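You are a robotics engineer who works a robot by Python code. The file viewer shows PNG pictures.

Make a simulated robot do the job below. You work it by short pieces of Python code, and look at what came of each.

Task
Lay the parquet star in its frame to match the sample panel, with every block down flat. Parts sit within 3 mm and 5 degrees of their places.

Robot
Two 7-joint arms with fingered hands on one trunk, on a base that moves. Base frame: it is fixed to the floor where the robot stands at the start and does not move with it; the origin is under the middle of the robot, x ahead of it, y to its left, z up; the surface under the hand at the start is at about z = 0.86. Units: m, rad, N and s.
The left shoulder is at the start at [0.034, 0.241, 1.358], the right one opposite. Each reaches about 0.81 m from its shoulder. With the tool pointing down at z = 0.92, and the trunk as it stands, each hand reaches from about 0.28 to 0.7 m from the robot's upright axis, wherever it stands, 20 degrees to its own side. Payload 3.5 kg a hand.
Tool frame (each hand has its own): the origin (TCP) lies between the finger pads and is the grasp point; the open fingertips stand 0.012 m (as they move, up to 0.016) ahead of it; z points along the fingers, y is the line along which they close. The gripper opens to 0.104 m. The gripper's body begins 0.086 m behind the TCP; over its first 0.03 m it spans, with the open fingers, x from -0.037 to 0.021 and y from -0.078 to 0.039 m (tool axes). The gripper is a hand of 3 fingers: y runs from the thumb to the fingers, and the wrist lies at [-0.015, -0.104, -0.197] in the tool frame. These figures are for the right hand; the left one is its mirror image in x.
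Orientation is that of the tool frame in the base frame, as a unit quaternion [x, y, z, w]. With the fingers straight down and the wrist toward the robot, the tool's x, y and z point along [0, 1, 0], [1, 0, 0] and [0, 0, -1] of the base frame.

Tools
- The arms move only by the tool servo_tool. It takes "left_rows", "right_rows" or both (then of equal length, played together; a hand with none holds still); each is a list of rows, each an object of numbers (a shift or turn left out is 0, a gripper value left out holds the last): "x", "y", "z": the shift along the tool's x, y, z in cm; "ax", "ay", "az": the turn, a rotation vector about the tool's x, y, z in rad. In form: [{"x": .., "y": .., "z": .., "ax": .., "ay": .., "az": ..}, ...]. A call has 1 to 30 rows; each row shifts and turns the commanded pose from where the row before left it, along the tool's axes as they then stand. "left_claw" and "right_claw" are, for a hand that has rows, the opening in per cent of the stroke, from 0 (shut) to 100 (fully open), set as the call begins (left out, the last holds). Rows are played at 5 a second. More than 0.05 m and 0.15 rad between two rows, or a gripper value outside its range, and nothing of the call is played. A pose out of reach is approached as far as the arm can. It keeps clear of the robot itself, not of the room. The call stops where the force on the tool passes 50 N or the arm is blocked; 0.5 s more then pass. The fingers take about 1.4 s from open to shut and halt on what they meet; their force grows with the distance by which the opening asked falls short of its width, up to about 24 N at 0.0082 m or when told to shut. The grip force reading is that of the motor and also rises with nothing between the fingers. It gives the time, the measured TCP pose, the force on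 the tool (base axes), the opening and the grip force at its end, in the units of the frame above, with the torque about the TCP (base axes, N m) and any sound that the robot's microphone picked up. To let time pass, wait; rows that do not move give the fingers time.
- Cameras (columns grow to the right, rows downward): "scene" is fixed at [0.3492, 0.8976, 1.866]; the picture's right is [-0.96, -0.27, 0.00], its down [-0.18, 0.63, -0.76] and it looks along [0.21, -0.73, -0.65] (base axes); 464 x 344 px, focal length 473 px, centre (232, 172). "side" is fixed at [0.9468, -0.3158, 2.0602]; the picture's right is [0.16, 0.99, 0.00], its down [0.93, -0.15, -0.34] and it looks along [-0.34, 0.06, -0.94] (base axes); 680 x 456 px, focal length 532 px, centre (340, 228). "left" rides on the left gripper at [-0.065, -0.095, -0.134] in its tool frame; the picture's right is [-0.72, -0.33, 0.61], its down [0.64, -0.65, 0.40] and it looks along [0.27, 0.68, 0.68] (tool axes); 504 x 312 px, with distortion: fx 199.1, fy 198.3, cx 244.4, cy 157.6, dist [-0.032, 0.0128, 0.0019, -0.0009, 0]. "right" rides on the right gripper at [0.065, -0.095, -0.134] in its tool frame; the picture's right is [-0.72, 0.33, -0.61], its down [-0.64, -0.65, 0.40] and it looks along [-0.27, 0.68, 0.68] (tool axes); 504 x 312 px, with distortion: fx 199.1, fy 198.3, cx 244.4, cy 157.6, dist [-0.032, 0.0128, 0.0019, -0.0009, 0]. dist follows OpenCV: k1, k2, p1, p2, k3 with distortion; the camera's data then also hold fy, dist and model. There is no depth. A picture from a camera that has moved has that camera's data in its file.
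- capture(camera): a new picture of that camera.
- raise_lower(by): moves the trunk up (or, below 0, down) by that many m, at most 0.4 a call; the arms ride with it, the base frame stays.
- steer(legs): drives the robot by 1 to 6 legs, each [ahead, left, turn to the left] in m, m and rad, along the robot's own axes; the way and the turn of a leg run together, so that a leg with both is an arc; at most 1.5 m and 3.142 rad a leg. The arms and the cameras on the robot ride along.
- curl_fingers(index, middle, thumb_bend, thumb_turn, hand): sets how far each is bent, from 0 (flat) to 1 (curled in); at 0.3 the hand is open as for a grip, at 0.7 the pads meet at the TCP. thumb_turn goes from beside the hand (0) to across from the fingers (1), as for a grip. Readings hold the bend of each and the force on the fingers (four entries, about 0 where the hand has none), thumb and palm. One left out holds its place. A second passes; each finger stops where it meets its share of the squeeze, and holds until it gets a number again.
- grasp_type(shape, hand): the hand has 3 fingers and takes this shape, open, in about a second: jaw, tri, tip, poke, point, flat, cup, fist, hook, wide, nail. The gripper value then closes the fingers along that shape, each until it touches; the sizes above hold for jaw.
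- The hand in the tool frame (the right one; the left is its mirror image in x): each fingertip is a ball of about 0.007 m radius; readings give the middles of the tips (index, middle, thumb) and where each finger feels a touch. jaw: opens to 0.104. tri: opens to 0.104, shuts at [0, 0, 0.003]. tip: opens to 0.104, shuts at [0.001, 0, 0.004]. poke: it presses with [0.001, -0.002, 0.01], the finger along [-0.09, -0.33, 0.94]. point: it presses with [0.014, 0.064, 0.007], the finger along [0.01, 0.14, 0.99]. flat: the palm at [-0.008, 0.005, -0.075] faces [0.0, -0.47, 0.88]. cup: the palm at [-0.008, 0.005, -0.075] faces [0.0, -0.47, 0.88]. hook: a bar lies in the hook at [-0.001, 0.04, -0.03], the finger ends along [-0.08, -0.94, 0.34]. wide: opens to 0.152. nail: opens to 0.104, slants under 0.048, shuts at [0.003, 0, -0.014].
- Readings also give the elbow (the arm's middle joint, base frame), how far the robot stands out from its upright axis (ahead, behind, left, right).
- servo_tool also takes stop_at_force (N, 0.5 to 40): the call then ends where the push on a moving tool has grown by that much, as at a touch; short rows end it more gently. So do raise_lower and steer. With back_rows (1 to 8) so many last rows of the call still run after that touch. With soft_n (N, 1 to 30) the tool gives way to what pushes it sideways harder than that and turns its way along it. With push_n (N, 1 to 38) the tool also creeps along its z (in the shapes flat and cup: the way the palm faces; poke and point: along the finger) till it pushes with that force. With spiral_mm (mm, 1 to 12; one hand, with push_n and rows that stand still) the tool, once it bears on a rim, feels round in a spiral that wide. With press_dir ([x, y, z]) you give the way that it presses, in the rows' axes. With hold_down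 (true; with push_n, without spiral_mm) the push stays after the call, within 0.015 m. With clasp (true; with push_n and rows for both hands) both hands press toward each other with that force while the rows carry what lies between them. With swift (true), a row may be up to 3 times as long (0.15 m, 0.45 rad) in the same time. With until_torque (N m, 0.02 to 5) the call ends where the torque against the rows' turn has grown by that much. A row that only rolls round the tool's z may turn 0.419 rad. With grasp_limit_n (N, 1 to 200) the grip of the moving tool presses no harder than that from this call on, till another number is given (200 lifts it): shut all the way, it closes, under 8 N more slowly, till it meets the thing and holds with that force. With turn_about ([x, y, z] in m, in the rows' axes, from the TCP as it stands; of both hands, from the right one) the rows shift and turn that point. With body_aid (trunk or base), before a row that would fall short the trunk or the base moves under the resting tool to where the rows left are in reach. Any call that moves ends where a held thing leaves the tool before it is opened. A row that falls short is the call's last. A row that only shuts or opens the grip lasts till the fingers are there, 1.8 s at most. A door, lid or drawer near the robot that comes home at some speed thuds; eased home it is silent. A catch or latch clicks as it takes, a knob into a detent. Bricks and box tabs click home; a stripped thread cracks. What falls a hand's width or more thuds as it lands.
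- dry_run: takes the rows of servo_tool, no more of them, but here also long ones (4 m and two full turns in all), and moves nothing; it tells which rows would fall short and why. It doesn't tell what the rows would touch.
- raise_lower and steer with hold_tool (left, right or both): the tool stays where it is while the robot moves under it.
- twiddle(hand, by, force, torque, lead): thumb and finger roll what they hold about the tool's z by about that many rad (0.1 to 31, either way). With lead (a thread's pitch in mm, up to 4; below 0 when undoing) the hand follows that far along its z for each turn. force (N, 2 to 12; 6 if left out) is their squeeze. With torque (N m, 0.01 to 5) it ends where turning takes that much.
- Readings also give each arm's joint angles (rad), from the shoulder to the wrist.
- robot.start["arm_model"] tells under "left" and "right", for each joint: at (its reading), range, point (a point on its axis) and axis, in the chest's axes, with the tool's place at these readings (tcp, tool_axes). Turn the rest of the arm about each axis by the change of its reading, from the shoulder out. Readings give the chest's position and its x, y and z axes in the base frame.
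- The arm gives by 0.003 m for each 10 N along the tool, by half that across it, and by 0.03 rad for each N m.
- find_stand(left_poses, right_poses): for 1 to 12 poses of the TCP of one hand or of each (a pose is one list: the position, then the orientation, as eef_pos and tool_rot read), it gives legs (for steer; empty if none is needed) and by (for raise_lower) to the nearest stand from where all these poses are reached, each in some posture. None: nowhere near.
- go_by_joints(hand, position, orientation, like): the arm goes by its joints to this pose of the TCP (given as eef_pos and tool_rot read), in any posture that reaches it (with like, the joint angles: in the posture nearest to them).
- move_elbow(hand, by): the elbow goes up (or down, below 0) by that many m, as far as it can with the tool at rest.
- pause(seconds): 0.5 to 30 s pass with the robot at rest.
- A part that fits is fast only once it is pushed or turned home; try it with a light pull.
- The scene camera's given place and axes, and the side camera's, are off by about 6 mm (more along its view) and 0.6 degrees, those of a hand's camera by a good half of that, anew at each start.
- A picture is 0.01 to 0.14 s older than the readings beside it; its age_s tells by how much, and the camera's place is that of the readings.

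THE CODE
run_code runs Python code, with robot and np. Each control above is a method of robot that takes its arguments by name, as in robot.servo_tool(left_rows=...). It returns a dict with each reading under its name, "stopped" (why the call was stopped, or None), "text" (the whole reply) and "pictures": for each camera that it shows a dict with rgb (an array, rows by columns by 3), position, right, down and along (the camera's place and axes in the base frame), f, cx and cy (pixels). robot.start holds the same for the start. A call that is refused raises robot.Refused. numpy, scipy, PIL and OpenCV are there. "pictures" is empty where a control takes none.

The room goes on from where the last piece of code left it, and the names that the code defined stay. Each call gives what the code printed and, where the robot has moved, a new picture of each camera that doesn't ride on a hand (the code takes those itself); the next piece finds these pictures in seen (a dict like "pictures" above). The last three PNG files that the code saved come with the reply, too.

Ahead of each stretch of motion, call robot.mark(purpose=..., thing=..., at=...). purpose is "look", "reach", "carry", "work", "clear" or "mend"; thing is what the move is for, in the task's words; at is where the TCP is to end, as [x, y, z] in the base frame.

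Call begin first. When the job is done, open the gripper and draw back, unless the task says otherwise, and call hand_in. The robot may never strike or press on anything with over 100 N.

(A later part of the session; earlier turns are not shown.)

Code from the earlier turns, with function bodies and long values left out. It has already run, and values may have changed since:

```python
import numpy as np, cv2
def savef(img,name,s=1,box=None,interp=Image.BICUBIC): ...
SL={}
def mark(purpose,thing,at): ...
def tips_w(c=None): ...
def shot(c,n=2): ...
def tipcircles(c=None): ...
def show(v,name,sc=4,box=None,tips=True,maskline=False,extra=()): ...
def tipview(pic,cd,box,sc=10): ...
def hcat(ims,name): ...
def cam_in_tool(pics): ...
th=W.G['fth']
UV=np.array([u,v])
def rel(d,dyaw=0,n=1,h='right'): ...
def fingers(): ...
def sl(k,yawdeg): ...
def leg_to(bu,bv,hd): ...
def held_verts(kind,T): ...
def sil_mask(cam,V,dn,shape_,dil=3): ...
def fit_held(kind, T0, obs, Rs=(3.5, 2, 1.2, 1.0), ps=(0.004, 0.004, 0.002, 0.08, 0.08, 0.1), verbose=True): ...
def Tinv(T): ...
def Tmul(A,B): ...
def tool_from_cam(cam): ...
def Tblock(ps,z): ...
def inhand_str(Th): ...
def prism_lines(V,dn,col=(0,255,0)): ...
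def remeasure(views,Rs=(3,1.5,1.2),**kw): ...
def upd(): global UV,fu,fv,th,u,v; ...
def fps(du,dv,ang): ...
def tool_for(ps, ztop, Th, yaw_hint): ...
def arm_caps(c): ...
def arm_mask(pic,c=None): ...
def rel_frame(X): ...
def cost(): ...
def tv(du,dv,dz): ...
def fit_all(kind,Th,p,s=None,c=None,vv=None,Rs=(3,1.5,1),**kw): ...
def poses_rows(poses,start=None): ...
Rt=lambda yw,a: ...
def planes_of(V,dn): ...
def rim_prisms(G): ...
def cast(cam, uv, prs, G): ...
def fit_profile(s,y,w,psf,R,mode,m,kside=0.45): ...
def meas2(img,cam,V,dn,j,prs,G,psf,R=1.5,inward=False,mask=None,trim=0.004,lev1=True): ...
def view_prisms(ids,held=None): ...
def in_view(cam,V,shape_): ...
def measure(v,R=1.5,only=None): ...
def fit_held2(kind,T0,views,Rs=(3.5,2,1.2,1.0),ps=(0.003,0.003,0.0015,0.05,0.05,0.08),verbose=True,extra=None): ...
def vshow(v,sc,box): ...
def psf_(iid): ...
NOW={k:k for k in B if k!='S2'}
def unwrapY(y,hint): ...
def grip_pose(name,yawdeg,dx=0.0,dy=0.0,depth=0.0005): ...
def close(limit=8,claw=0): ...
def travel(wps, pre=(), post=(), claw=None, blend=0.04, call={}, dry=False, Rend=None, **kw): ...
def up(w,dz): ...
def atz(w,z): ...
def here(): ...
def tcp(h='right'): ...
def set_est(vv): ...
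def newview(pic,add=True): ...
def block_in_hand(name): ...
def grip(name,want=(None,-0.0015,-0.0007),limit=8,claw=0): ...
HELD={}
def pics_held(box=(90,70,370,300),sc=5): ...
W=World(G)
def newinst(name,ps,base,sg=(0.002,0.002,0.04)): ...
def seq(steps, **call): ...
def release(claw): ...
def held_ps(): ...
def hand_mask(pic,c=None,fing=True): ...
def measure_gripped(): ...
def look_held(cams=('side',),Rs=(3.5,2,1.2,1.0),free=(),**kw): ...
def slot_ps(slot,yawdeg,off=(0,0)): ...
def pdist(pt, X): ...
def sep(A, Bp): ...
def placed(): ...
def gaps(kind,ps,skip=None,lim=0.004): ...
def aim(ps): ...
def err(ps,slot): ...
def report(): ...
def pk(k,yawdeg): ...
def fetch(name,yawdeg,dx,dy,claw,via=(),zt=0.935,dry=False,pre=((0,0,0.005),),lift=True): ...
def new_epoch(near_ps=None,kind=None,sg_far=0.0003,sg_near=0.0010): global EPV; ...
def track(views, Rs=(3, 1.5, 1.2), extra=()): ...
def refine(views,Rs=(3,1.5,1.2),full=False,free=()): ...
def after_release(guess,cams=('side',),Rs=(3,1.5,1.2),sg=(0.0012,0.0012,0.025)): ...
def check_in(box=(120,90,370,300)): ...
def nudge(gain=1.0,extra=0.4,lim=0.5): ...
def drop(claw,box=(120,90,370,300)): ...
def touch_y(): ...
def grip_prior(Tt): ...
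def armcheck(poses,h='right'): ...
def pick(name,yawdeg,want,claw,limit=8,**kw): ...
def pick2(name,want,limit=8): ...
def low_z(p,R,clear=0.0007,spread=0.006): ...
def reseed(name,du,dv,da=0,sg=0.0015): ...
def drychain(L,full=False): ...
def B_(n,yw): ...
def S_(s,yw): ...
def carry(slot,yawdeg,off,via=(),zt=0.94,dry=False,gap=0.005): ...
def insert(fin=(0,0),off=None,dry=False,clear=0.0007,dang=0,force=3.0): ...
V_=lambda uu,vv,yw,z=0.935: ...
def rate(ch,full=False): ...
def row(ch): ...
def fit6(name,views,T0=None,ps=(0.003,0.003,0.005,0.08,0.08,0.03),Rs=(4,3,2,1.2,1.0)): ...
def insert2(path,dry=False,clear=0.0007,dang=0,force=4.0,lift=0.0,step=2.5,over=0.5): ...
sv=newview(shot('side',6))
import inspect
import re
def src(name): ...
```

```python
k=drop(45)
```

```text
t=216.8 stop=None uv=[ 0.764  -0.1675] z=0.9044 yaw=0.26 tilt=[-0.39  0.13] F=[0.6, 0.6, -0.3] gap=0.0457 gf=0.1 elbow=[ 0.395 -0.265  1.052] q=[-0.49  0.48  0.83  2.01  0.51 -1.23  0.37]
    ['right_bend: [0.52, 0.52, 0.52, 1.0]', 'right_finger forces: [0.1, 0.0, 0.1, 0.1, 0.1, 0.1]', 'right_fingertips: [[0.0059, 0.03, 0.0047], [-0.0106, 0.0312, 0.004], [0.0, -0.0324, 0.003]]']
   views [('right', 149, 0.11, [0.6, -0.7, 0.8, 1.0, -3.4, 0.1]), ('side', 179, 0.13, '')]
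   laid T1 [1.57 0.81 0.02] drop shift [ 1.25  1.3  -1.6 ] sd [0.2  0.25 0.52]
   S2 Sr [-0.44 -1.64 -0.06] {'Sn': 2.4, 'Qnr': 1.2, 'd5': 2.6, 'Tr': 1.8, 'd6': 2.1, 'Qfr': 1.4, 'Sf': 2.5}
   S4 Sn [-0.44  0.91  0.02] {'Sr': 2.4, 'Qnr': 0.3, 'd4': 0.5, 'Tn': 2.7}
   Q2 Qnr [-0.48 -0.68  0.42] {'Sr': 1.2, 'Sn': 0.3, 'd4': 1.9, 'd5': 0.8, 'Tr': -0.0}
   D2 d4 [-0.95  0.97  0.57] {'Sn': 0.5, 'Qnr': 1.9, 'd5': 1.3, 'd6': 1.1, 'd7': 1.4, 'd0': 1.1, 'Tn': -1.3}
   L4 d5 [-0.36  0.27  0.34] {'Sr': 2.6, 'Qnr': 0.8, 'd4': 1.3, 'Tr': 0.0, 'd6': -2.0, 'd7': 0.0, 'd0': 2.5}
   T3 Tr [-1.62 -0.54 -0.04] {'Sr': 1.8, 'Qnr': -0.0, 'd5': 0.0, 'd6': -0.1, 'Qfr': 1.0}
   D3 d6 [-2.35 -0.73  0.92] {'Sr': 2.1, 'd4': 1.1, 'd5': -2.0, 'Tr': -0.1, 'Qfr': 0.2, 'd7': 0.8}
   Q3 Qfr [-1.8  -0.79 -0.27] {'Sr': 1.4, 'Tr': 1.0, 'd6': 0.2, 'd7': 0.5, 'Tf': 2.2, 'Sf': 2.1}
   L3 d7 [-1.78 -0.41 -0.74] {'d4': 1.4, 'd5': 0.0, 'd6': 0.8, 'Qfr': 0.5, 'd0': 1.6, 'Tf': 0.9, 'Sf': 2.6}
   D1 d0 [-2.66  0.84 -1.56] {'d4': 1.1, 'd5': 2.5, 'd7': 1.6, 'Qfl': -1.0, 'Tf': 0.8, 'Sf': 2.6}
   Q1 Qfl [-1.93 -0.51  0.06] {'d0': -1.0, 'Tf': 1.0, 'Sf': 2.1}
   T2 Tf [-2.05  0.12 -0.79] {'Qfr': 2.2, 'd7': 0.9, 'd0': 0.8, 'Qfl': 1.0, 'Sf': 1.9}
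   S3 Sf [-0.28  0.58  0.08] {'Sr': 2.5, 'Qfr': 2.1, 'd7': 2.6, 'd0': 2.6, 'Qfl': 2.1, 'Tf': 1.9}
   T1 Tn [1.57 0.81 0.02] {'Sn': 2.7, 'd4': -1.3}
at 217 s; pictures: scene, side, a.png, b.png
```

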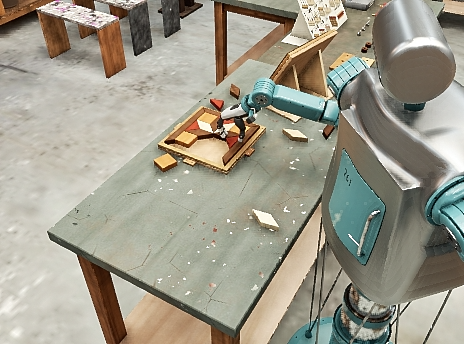

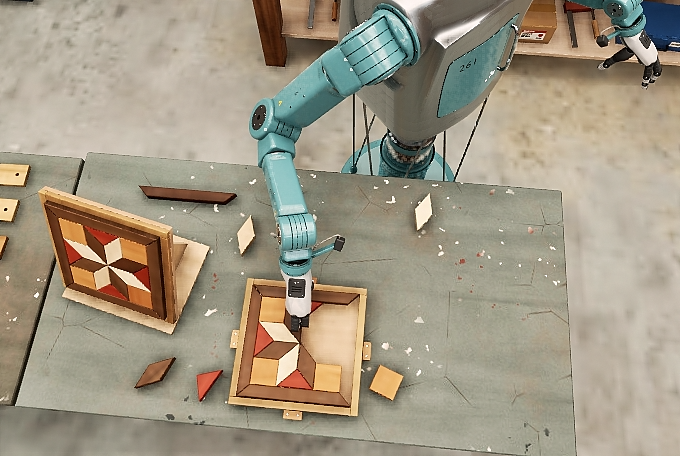

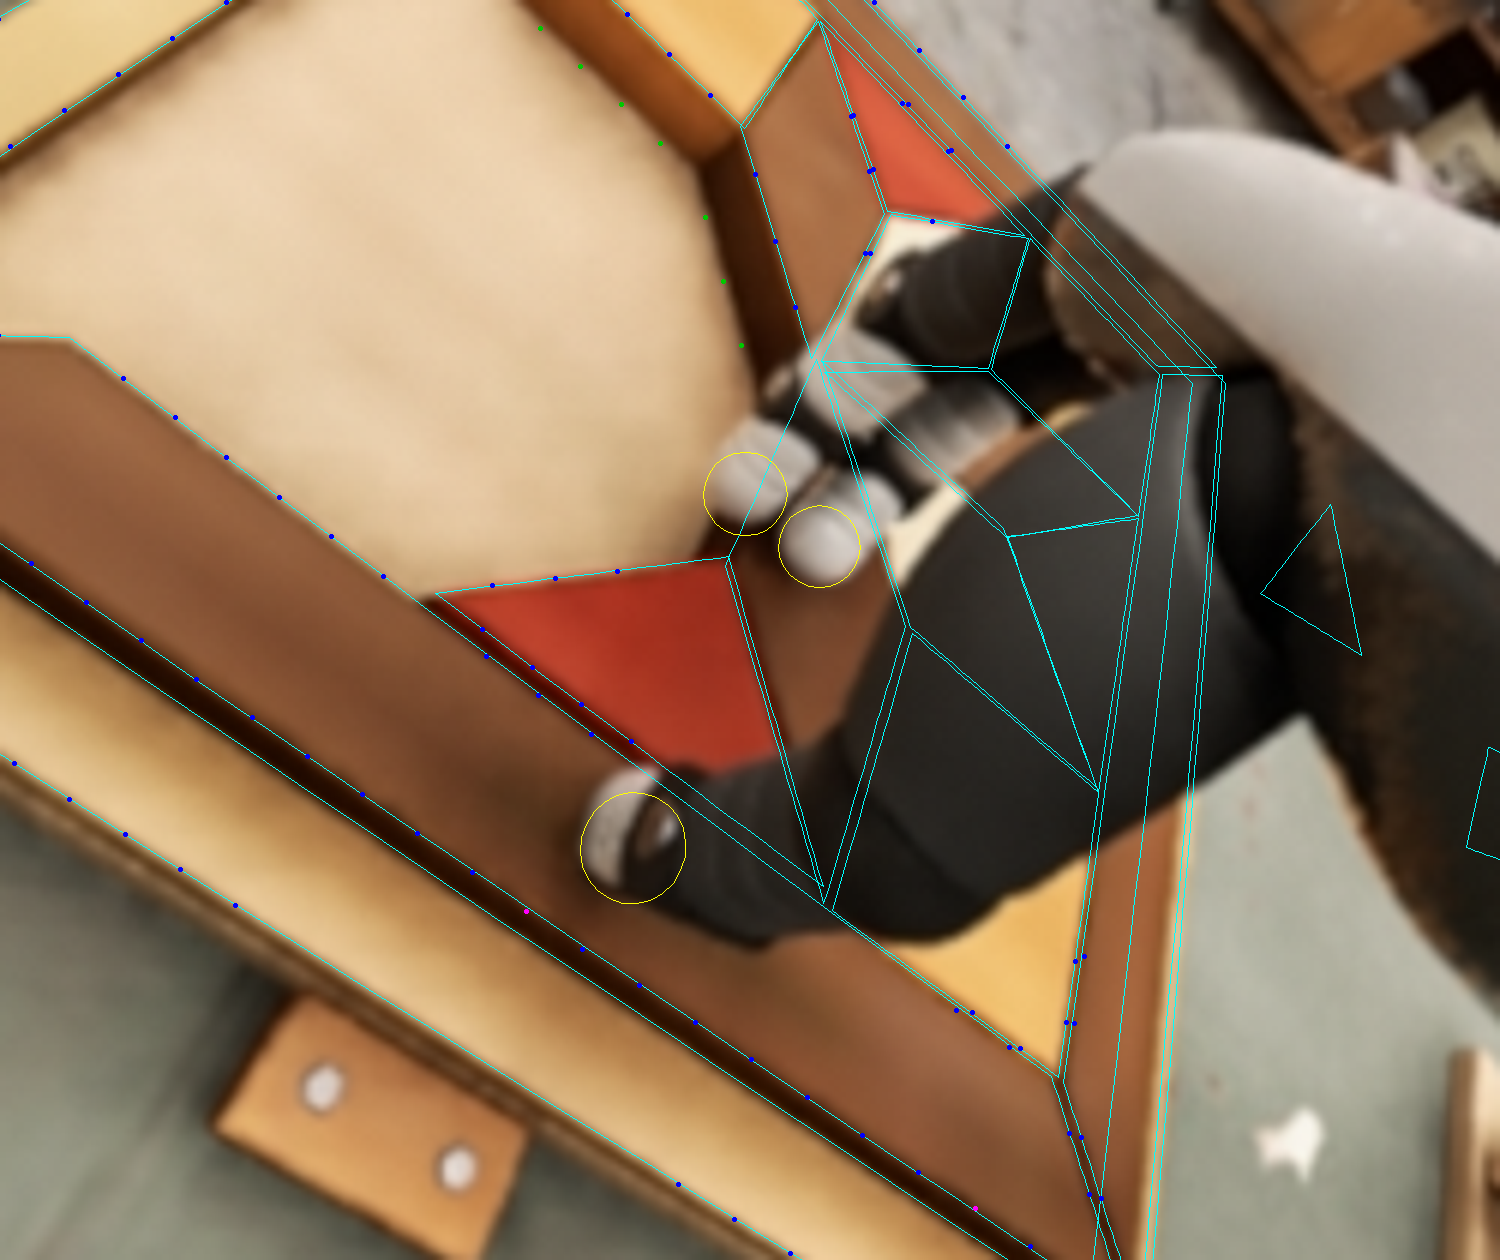

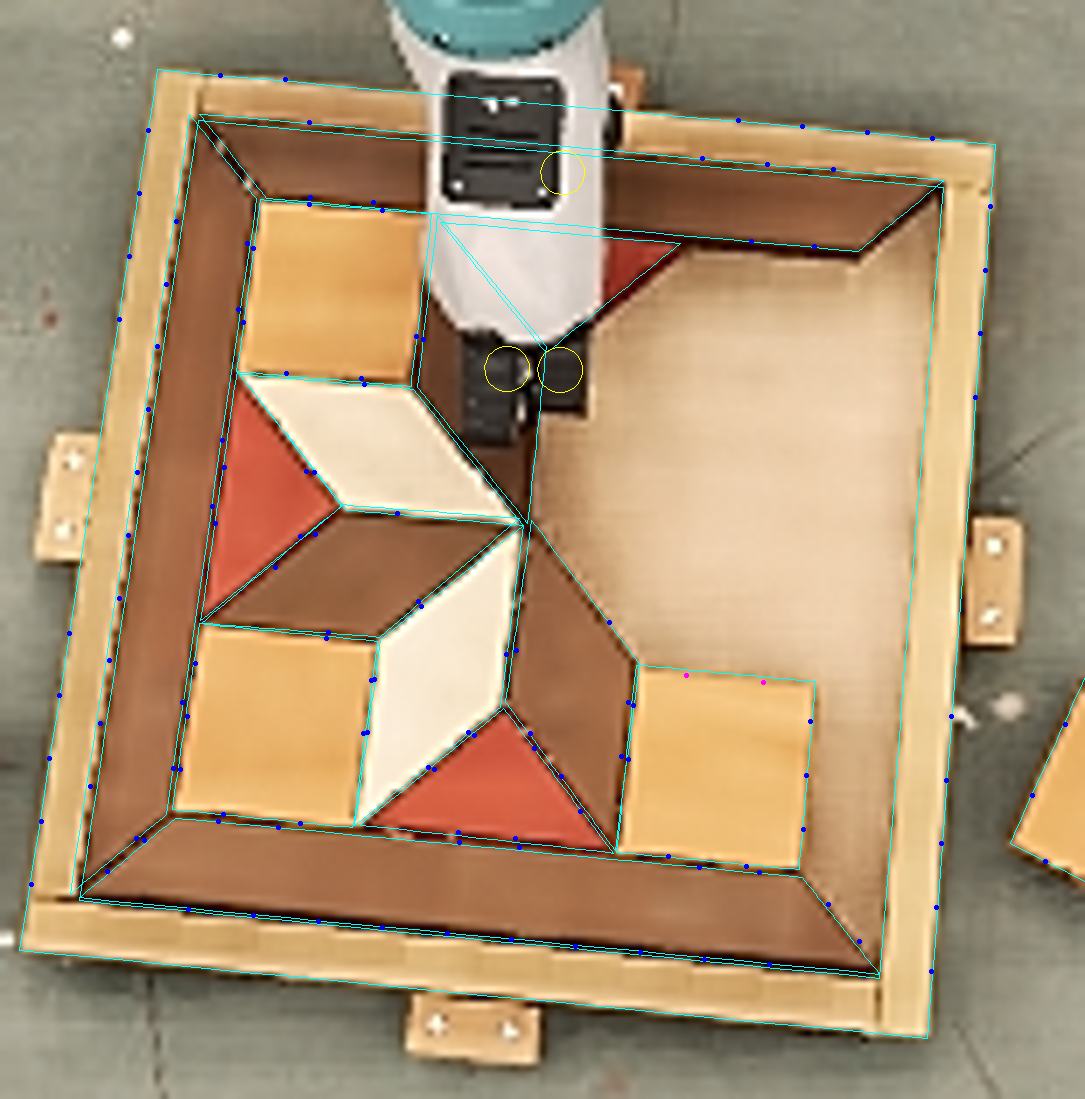

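```python
for n in NOW:
    if n not in placed():
        o=W.I[NOW[n]]; print(n,(UV@o['ps'][:2]).round(4),np.degrees(o['ps'][2]-th).round(1))
drychain([B_('L2',63),S_('d3',45)])
r=fetch('L2',63,-0.0027,0.001,53,dry=True)
```

```text
S1 [ 0.5097 -0.4872] 0.1
L1 [0.5038 0.0907] -14.4
L2 [ 0.6    -0.3258] 175.7
Q4 [0.9057 0.0259] -110.9
D4 [ 0.931  -0.4755] 133.9
T4 [ 0.9396 -0.3636] -118.1
[(1, 'L2'), (2, 'd3')]
   every row is in reach
NOT MOVED: 13 every row is in reach elbow min z 1.052 panel 0.042 ik err 0.0001 elbow end [ 0.31 -0.33  1.13]
at 217 s; pictures: scene, side
```

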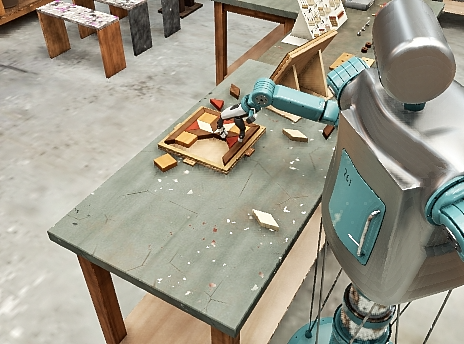

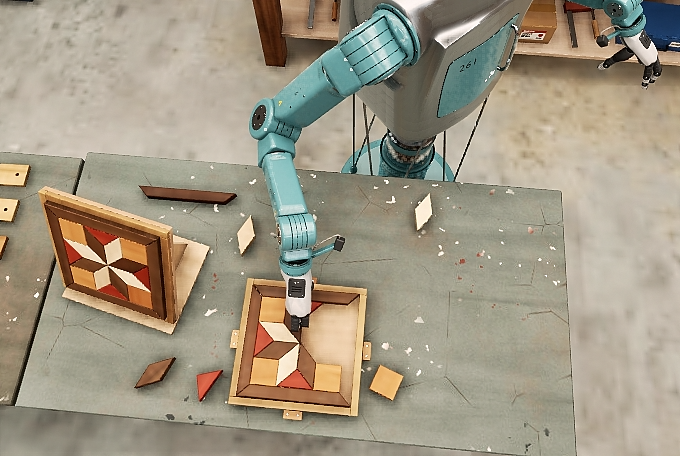

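```python
r=fetch('L2',63.2,-0.0027,0.001,53)
vshow(HELD['views'][0],5,(130,90,350,300)).save('a.png')
```

```text
t=219.8 stop=None uv=[ 0.6036 -0.3285] z=0.8801 yaw=63.32 tilt=[0.25 0.03] F=[0.3, 0.7, 0.3] gap=0.0537 gf=0.3 elbow=[ 0.317 -0.306  1.109] q=[-0.85  0.37  1.27  1.52  1.62 -1.46 -1.52]
   rows 13 miss mm [ 0.17 -2.5  -0.17] yaw deg 0.12
   views [('right', 25, 0.18, [-0.1, -0.3, 0.9, -0.3, 1.0, 1.4]), ('side', 170, 0.13, '')]
    in hand mm [ 3.6  -0.93 -0.3 ] tilt(x,y) [0.21 0.27] ang 112.74 z by readings 0.20
at 220 s; pictures: scene, side, a.png
```

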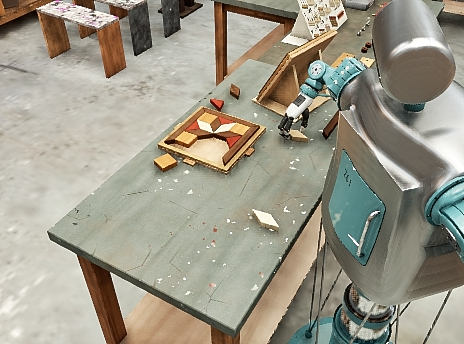

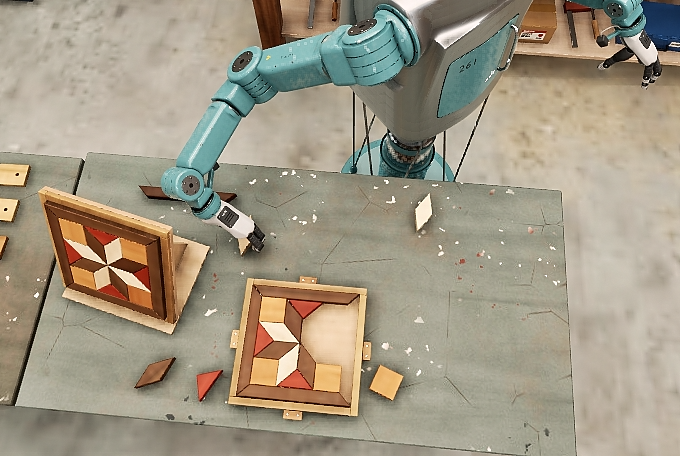

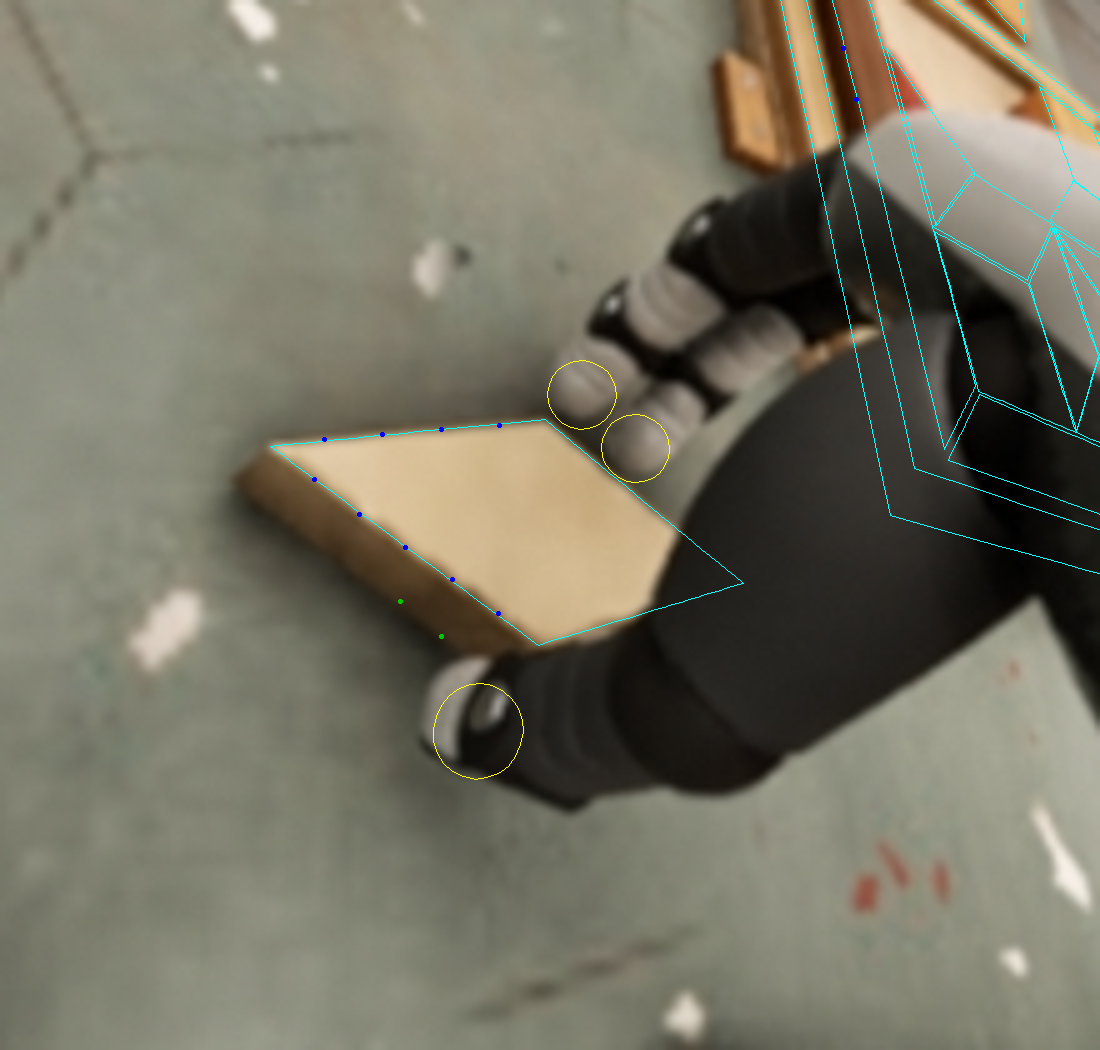

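```python
new_epoch(W.I[NOW['T1']]['ps'],'T'); reseed('D2',0,0,0.3)
track([newview(shot('side')),newview(shot('side'))]); report()
grip('L2',want=(0.003,-0.001,None),limit=8); measure_gripped(); pics_held((130,90,350,300),5)
```

```text
views [('side', 169, 0.15, ''), ('side', 169, 0.15, '')]
   S2 Sr [-0.51 -1.46 -0.04] {'Qnr': 0.8, 'd5': 2.1, 'Tr': 1.5, 'd6': 2.3, 'Qfr': 1.3, 'Sf': 2.3}
   S4 Sn [-1.12  0.9  -0.25] {'Qnr': 0.8, 'd4': 2.0, 'Tn': 2.8}
   Q2 Qnr [-0.83 -0.85  0.63] {'Sr': 0.8, 'Sn': 0.8, 'd4': 0.7, 'd5': 1.0, 'Tr': 0.3}
   D2 d4 [-0.11 -0.42  0.06] {'Sn': 2.0, 'Qnr': 0.7, 'd5': -0.3, 'd6': -1.1, 'd7': 0.0, 'd0': 2.9, 'Tn': 0.7}
   L4 d5 [-0.41 -0.05  0.34] {'Sr': 2.1, 'Qnr': 1.0, 'd4': -0.3, 'Tr': -0.1, 'd6': -2.2, 'd7': 0.1, 'd0': 2.7}
   T3 Tr [-1.57 -0.64 -0.04] {'Sr': 1.5, 'Qnr': 0.3, 'd5': -0.1, 'd6': 0.1, 'Qfr': 1.1}
   D3 d6 [-2.33 -0.45  1.21] {'Sr': 2.3, 'd4': -1.1, 'd5': -2.2, 'Tr': 0.1, 'Qfr': 0.1, 'd7': 0.6}
   Q3 Qfr [-1.7  -0.64 -0.3 ] {'Sr': 1.3, 'Tr': 1.1, 'd6': 0.1, 'd7': 0.3, 'Tf': 2.4, 'Sf': 1.9}
   L3 d7 [-1.74 -0.52 -0.63] {'d4': 0.0, 'd5': 0.1, 'd6': 0.6, 'Qfr': 0.3, 'd0': 1.5, 'Tf': 1.1, 'Sf': 2.5}
   D1 d0 [-2.91  0.67 -1.73] {'d4': 2.9, 'd5': 2.7, 'd7': 1.5, 'Qfl': -0.9, 'Tf': 0.4, 'Sf': 2.9}
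   Q1 Qfl [-1.33 -0.56  0.  ] {'d0': -0.9, 'Tf': 0.5, 'Sf': 1.6}
   T2 Tf [-2.14  0.5  -0.74] {'Qfr': 2.4, 'd7': 1.1, 'd0': 0.4, 'Qfl': 0.5, 'Sf': 2.0}
   S3 Sf [-0.28  0.43  0.03] {'Sr': 2.3, 'Qfr': 1.9, 'd7': 2.5, 'd0': 2.9, 'Qfl': 1.6, 'Tf': 2.0}
   T1 Tn [ 1.04  0.91 -0.17] {'Sn': 2.8, 'd4': 0.7}
   before in hand mm [ 3.6  -0.93 -0.3 ] tilt(x,y) [0.21 0.27] ang 112.74 fix [0.6 0.  0. ]
t=221.1 stop=None uv=[ 0.6037 -0.3286] z=0.8805 yaw=63.32 tilt=[0.15 0.07] F=[-1.0, 0.0, 0.7] gap=0.0359 gf=8.1 elbow=[ 0.318 -0.307  1.11 ] q=[-0.85  0.37  1.27  1.52  1.62 -1.46 -1.52]
   > right_touch: [[0.0061, 0.0179, 0.0039], [-0.0112, 0.0175, 0.0043], [0.0, -0.0212, 0.0028]]
    ['right_bend: [0.57, 0.58, 0.55, 1.0]', 'right_finger forces: [2.5, 2.9, 0.0, 0.1, 5.4, 0.0]', 'right_fingertips: [[0.0065, 0.0241, 0.0039], [-0.0118, 0.0229, 0.0044], [-0.0004, -0.0263, 0.0031]]', 'right_touch: [[0.0061, 0.0179, 0.0039], [-0.0112, 0.0175, 0.0043], [0.0, -0.0212, 0.0028]]']
   views [('right', 28, 0.09, [0.1, -0.5, 0.6, 0.3, -0.4, 0.3]), ('side', 169, 0.15, '')]
   gripped in hand mm [ 3.94 -1.47  0.43] tilt(x,y) [0.19 0.14] ang 111.39
at 221 s; pictures: scene, side, a.png, b.png
```

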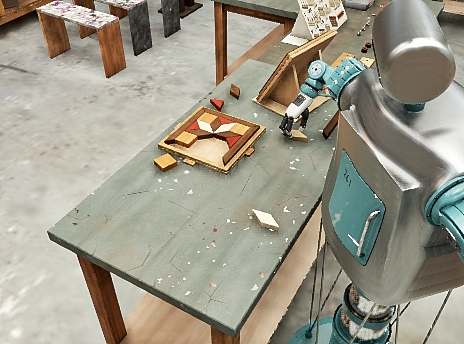

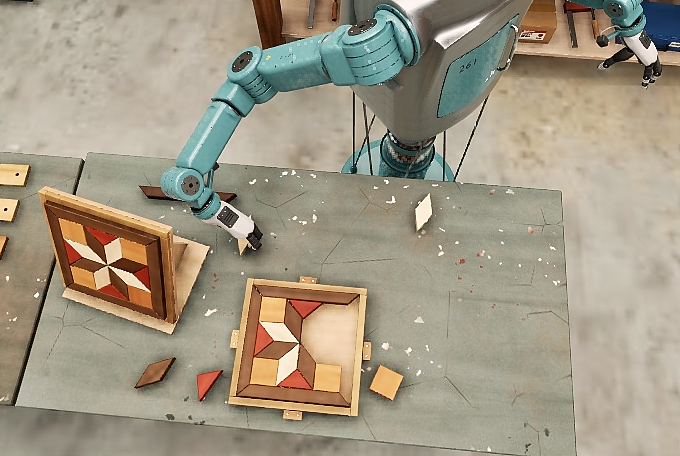

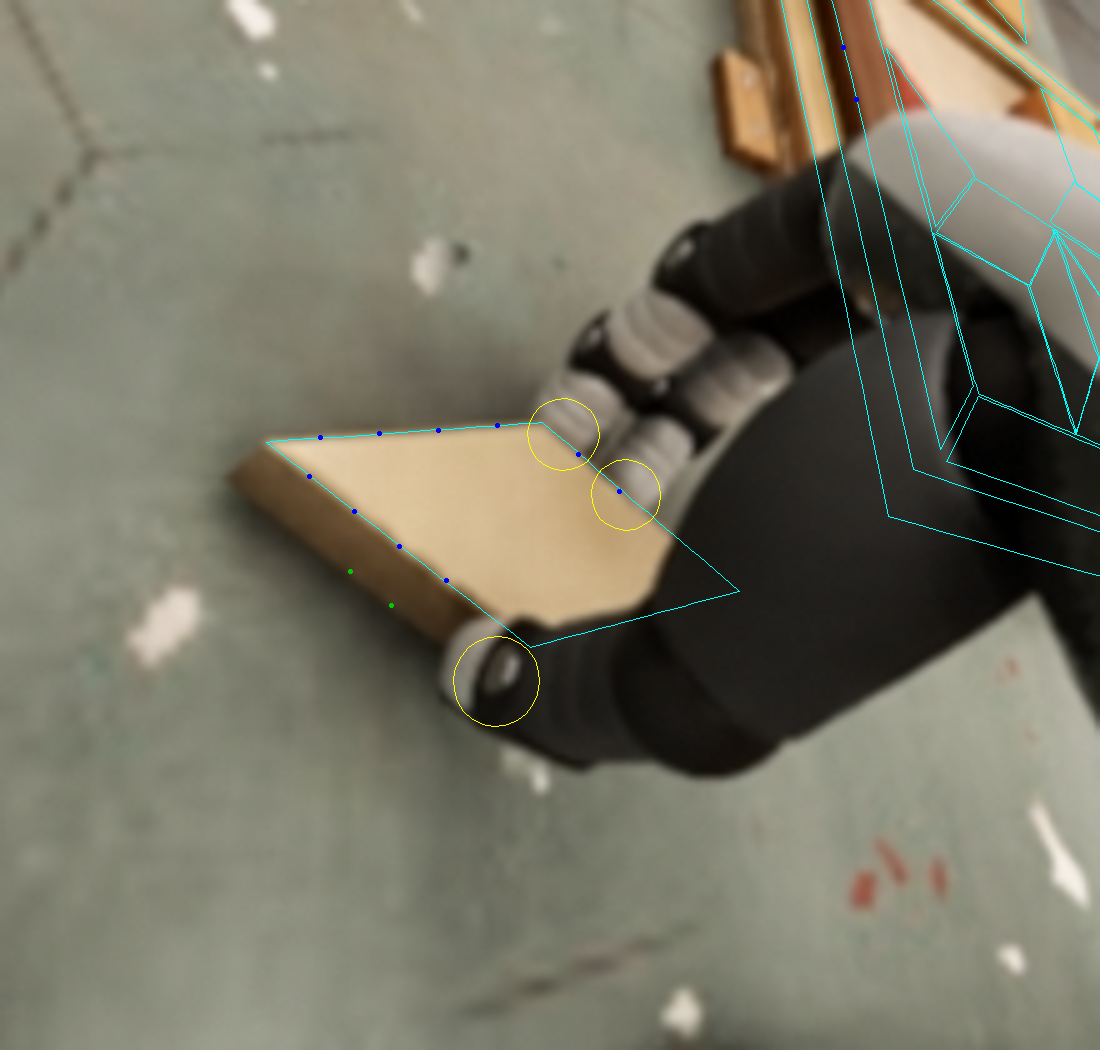

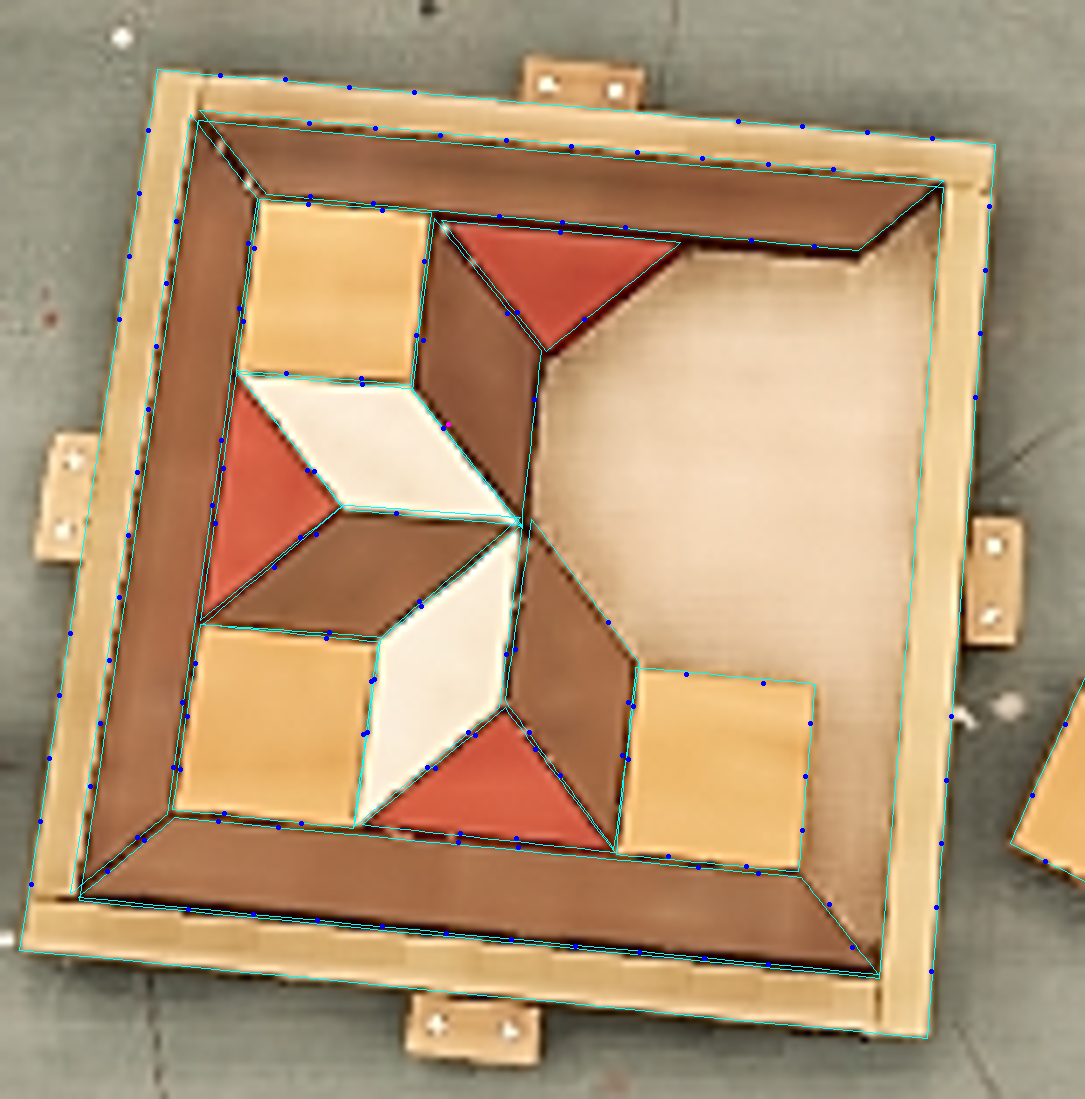

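```python
for o in [(0,0),(0,1),(0,3),(0,6),(0,8),(1,8),(1,9),(0,10),(2,10)]:
    print(o,gaps('L',slot_ps('d3',45,o),lim=0.007))
carry('d3',45,(0.5,8),dry=True)
```

```text
(0, 0) {'Sn': 1.8, 'd4': 0.9, 'd5': 0.8, 'd6': 1.6, 'd7': 0.5, 'd0': -0.3, 'Tn': -0.8}
(0, 1) {'Sn': 1.8, 'd4': 1.9, 'd5': 1.8, 'd6': 2.6, 'd7': 1.5, 'd0': -1.0, 'Tn': -0.1}
(0, 3) {'Sn': 1.7, 'd4': 3.9, 'd5': 3.8, 'd6': 4.6, 'd7': 3.5, 'd0': -1.1, 'Tn': 1.3}
(0, 6) {'Sn': 1.7, 'd4': 6.9, 'd5': 6.8, 'd7': 6.5, 'd0': 1.1, 'Tn': 3.4}
(0, 8) {'Sn': 1.7, 'd0': 2.6, 'Tn': 4.8}
(1, 8) {'Sn': 2.7, 'd0': 1.9, 'Tn': 5.5}
(1, 9) {'Sn': 2.7, 'd0': 2.6, 'Tn': 6.2}
(0, 10) {'Sn': 1.7, 'd0': 4.0, 'Tn': 6.2}
(2, 10) {'Sn': 3.7, 'd0': 2.7}
NOT MOVED: 11 every row is in reach elbow min z 1.101 panel 0.020 ik err 0.0001 elbow end [ 0.47 -0.29  1.1 ]
at 221 s; pictures: scene, side
```

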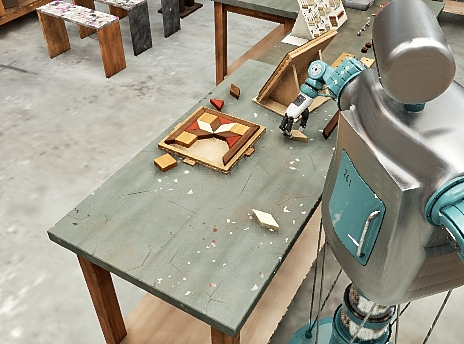

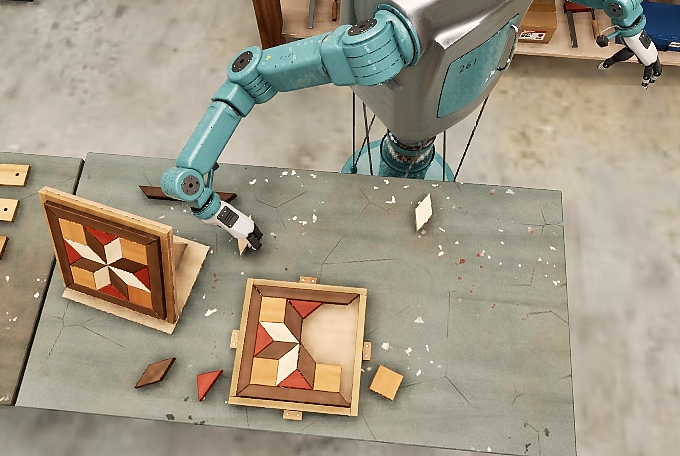

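```python
r=carry('d3',45,(0.7,8.5),via=[V_(0.66,-0.235,55,0.94)])
if r is not None:
    look_held(); pics_held((120,90,370,300),5); insert(fin=(0,0),dry=True)
```

```text
t=223.8 stop=None uv=[ 0.7987 -0.1407] z=0.9151 yaw=46.23 tilt=[-0.21 -0.14] F=[0.7, 0.2, -0.5] gap=0.0340 gf=8.8 elbow=[ 0.463 -0.274  1.077] q=[-0.4   0.7   0.85  1.66  1.18 -1.21 -0.6 ]
   > right_touch: [[0.0058, 0.0176, 0.0033], [-0.011, 0.0183, 0.0039], [-0.0004, -0.0205, 0.0025]]
   rows 11 miss mm [-0.43  0.8  -0.17] yaw deg 0.12
    ['right_bend: [0.58, 0.58, 0.55, 1.0]', 'right_finger forces: [3.7, 3.9, 0.1, 0.0, 7.6, 0.0]', 'right_fingertips: [[0.0063, 0.0224, 0.0042], [-0.0107, 0.023, 0.0044], [-0.0011, -0.0272, 0.003]]', 'right_touch: [[0.0058, 0.0176, 0.0033], [-0.011, 0.0183, 0.0039], [-0.0004, -0.0205, 0.0025]]']
   views [('right', 143, 0.16, [0.5, 0.1, 0.3, 0.2, -3.0, 2.9])]
   held n [11] mad 0.45 sd [0.32 0.3  0.45] [1.   0.62 0.66]
   hand only  in hand mm [ 2.32 -1.17  0.4 ] tilt(x,y) [0.48 2.14] ang 112.06
   held n [11, 0] mad 0.45 sd [0.32 0.3  0.45] [1.01 0.62 0.67]
   all        in hand mm [ 2.32 -1.18  0.41] tilt(x,y) [0.57 2.18] ang 112.01
   bottom corners (frame mm) [[-93.7, 46.1], [-54.1, 7.5], [1.3, 8.1], [-38.4, 46.8]] over floor [22.6 23.1 22.1 21.5]
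   fix [-0.98  0.92] slack [-0.26  0.33] yaw -0.72 down -9.6 slide [-0.7 -8.5] gaps on entry {'Sn': 2.2, 'd0': 2.5} at the end {'Sn': 1.6, 'd4': -0.9, 'd5': 0.8, 'd6': 1.5, 'd7': 0.5, 'd0': -0.3, 'Tn': -1.2}
at 224 s; pictures: scene, side, a.png, b.png
```

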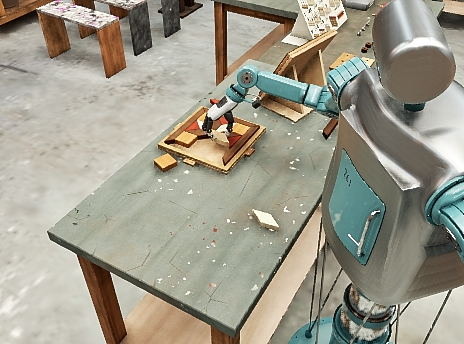

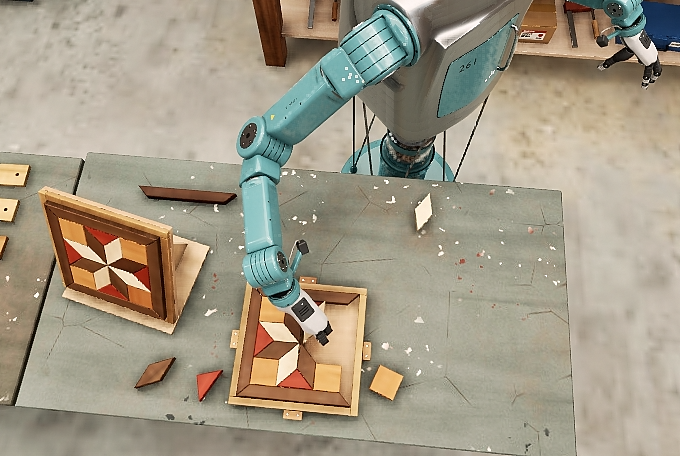

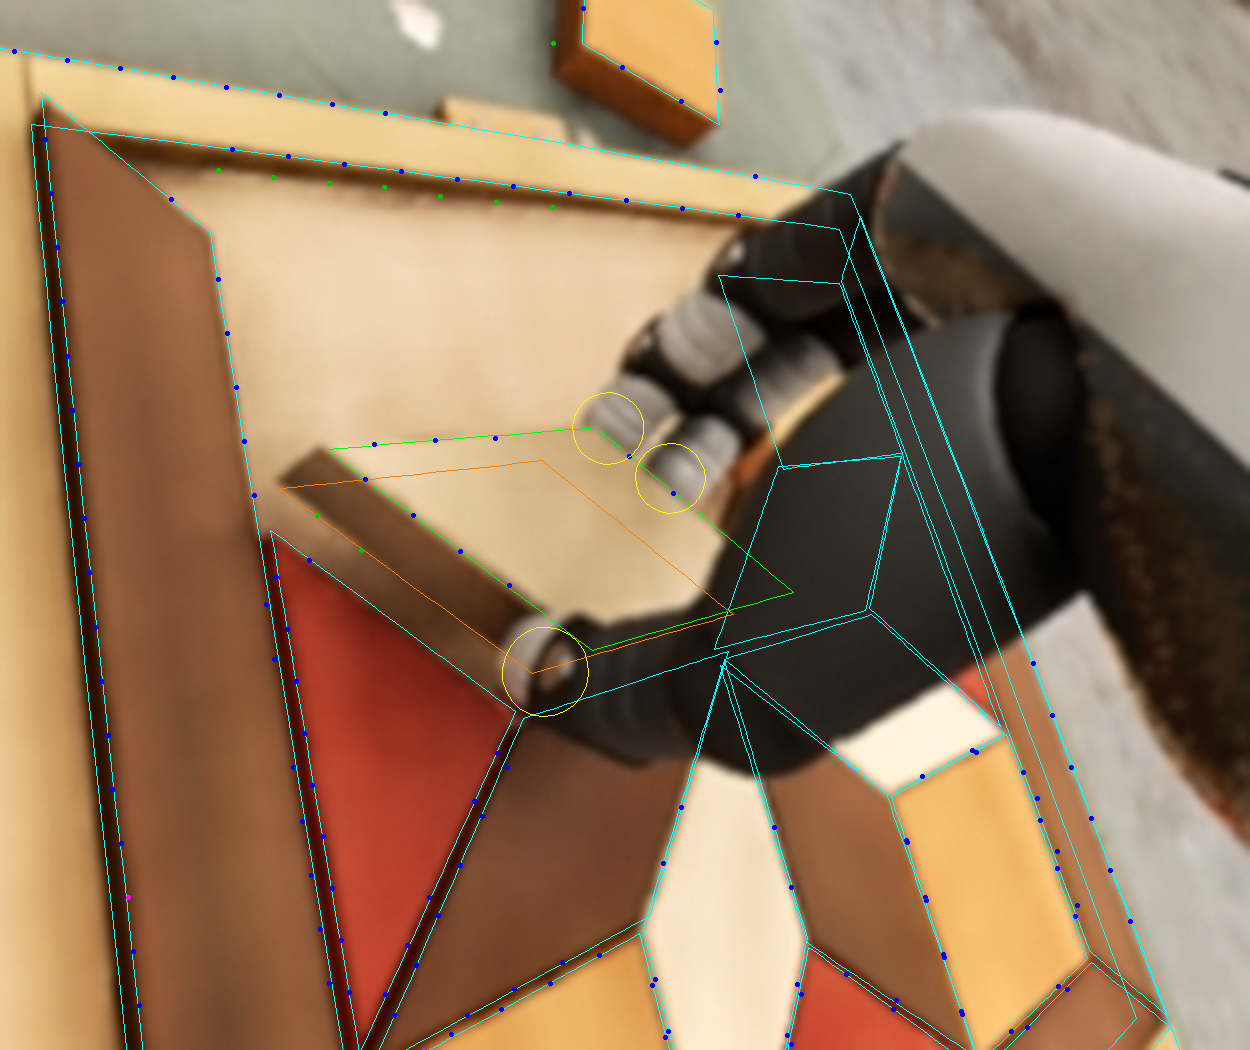

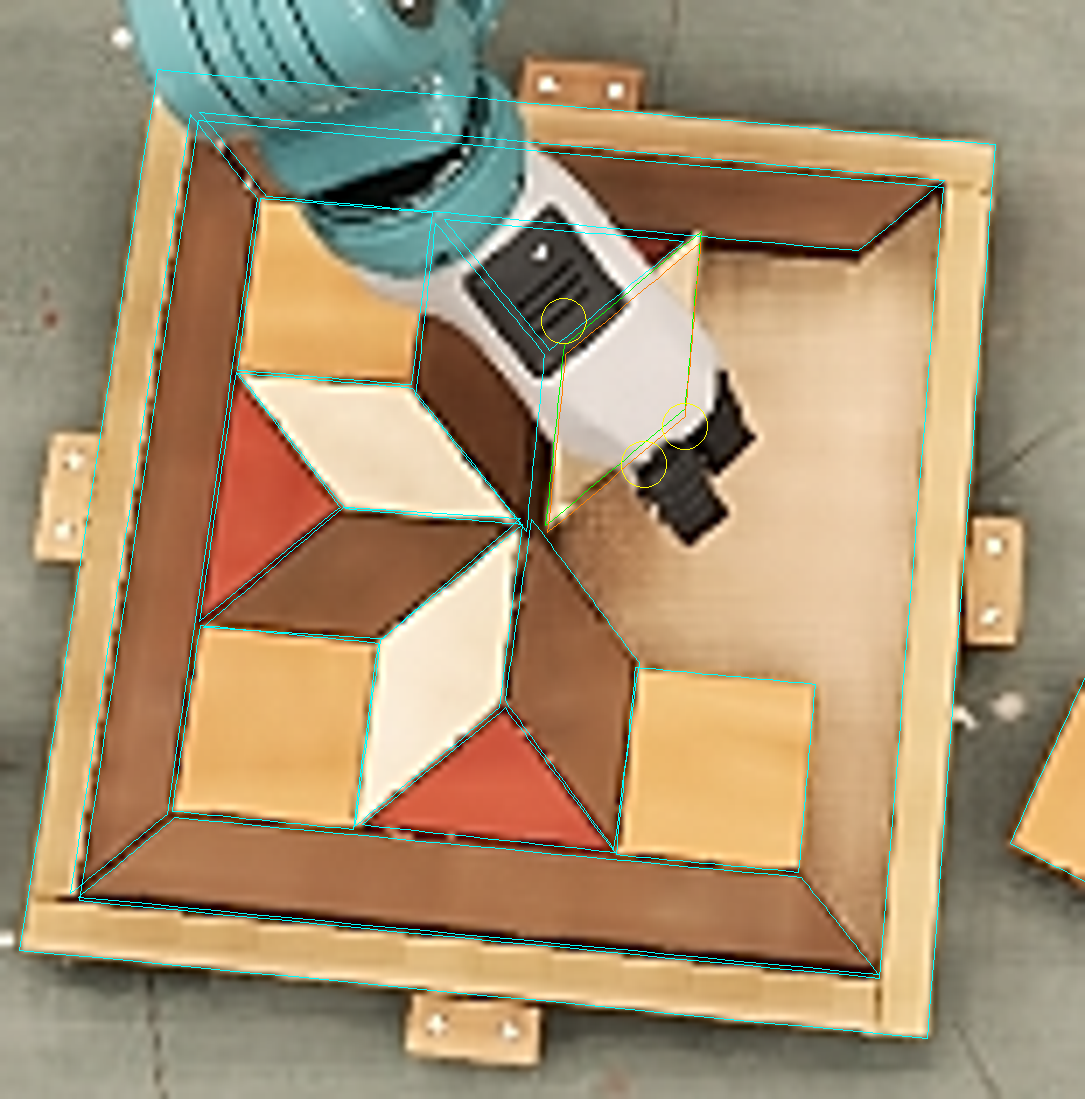

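```python
vv=HELD['views'][0]
from PIL import Image, ImageDraw
im=vv['pic']['rgb'] if isinstance(vv['pic'],dict) else vv['pic']
box=(165,160,275,230); sc=12
I=Image.fromarray(np.asarray(im).astype(np.uint8)).crop(box).resize(((box[2]-box[0])*sc,(box[3]-box[1])*sc),Image.BICUBIC); I.save('a.png')
vshow(vv,12,box).save('b.png')
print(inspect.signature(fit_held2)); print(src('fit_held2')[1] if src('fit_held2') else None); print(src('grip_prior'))
```

```text
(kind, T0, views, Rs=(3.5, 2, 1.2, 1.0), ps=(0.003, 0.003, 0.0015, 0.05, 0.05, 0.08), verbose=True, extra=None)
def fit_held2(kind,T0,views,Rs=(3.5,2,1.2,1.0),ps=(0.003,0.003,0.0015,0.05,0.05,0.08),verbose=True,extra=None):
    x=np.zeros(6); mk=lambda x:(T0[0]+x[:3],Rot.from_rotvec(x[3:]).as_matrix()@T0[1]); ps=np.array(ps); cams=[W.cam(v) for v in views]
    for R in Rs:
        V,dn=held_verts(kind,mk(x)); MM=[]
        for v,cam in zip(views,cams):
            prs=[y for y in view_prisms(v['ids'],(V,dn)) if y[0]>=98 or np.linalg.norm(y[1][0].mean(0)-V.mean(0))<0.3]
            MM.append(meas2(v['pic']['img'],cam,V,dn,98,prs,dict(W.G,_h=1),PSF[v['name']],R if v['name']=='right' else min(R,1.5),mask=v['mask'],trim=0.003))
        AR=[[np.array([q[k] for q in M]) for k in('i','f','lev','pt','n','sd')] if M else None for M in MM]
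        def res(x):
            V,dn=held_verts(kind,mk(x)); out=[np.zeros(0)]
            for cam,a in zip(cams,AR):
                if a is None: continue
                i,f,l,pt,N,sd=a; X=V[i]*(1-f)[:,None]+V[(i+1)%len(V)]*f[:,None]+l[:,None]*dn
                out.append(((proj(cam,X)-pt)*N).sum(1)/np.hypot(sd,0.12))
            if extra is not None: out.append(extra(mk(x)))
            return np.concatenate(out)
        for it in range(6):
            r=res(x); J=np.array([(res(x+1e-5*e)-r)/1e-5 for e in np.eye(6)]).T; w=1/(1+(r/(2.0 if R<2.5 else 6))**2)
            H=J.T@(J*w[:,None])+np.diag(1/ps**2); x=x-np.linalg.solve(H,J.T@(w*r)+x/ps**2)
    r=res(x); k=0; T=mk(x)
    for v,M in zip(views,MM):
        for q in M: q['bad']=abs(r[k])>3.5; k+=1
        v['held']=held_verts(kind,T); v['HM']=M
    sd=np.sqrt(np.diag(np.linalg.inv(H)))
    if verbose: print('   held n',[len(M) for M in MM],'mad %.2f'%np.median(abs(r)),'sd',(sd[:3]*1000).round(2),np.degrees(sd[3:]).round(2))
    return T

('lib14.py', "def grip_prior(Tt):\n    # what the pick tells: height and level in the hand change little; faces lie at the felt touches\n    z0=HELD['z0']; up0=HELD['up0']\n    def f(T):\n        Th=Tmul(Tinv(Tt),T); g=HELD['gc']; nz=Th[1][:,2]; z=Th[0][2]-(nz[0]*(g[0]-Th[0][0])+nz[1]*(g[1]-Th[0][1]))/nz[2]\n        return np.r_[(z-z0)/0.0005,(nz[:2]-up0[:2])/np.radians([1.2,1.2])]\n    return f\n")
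at 224 s; pictures: a.png, b.png
```

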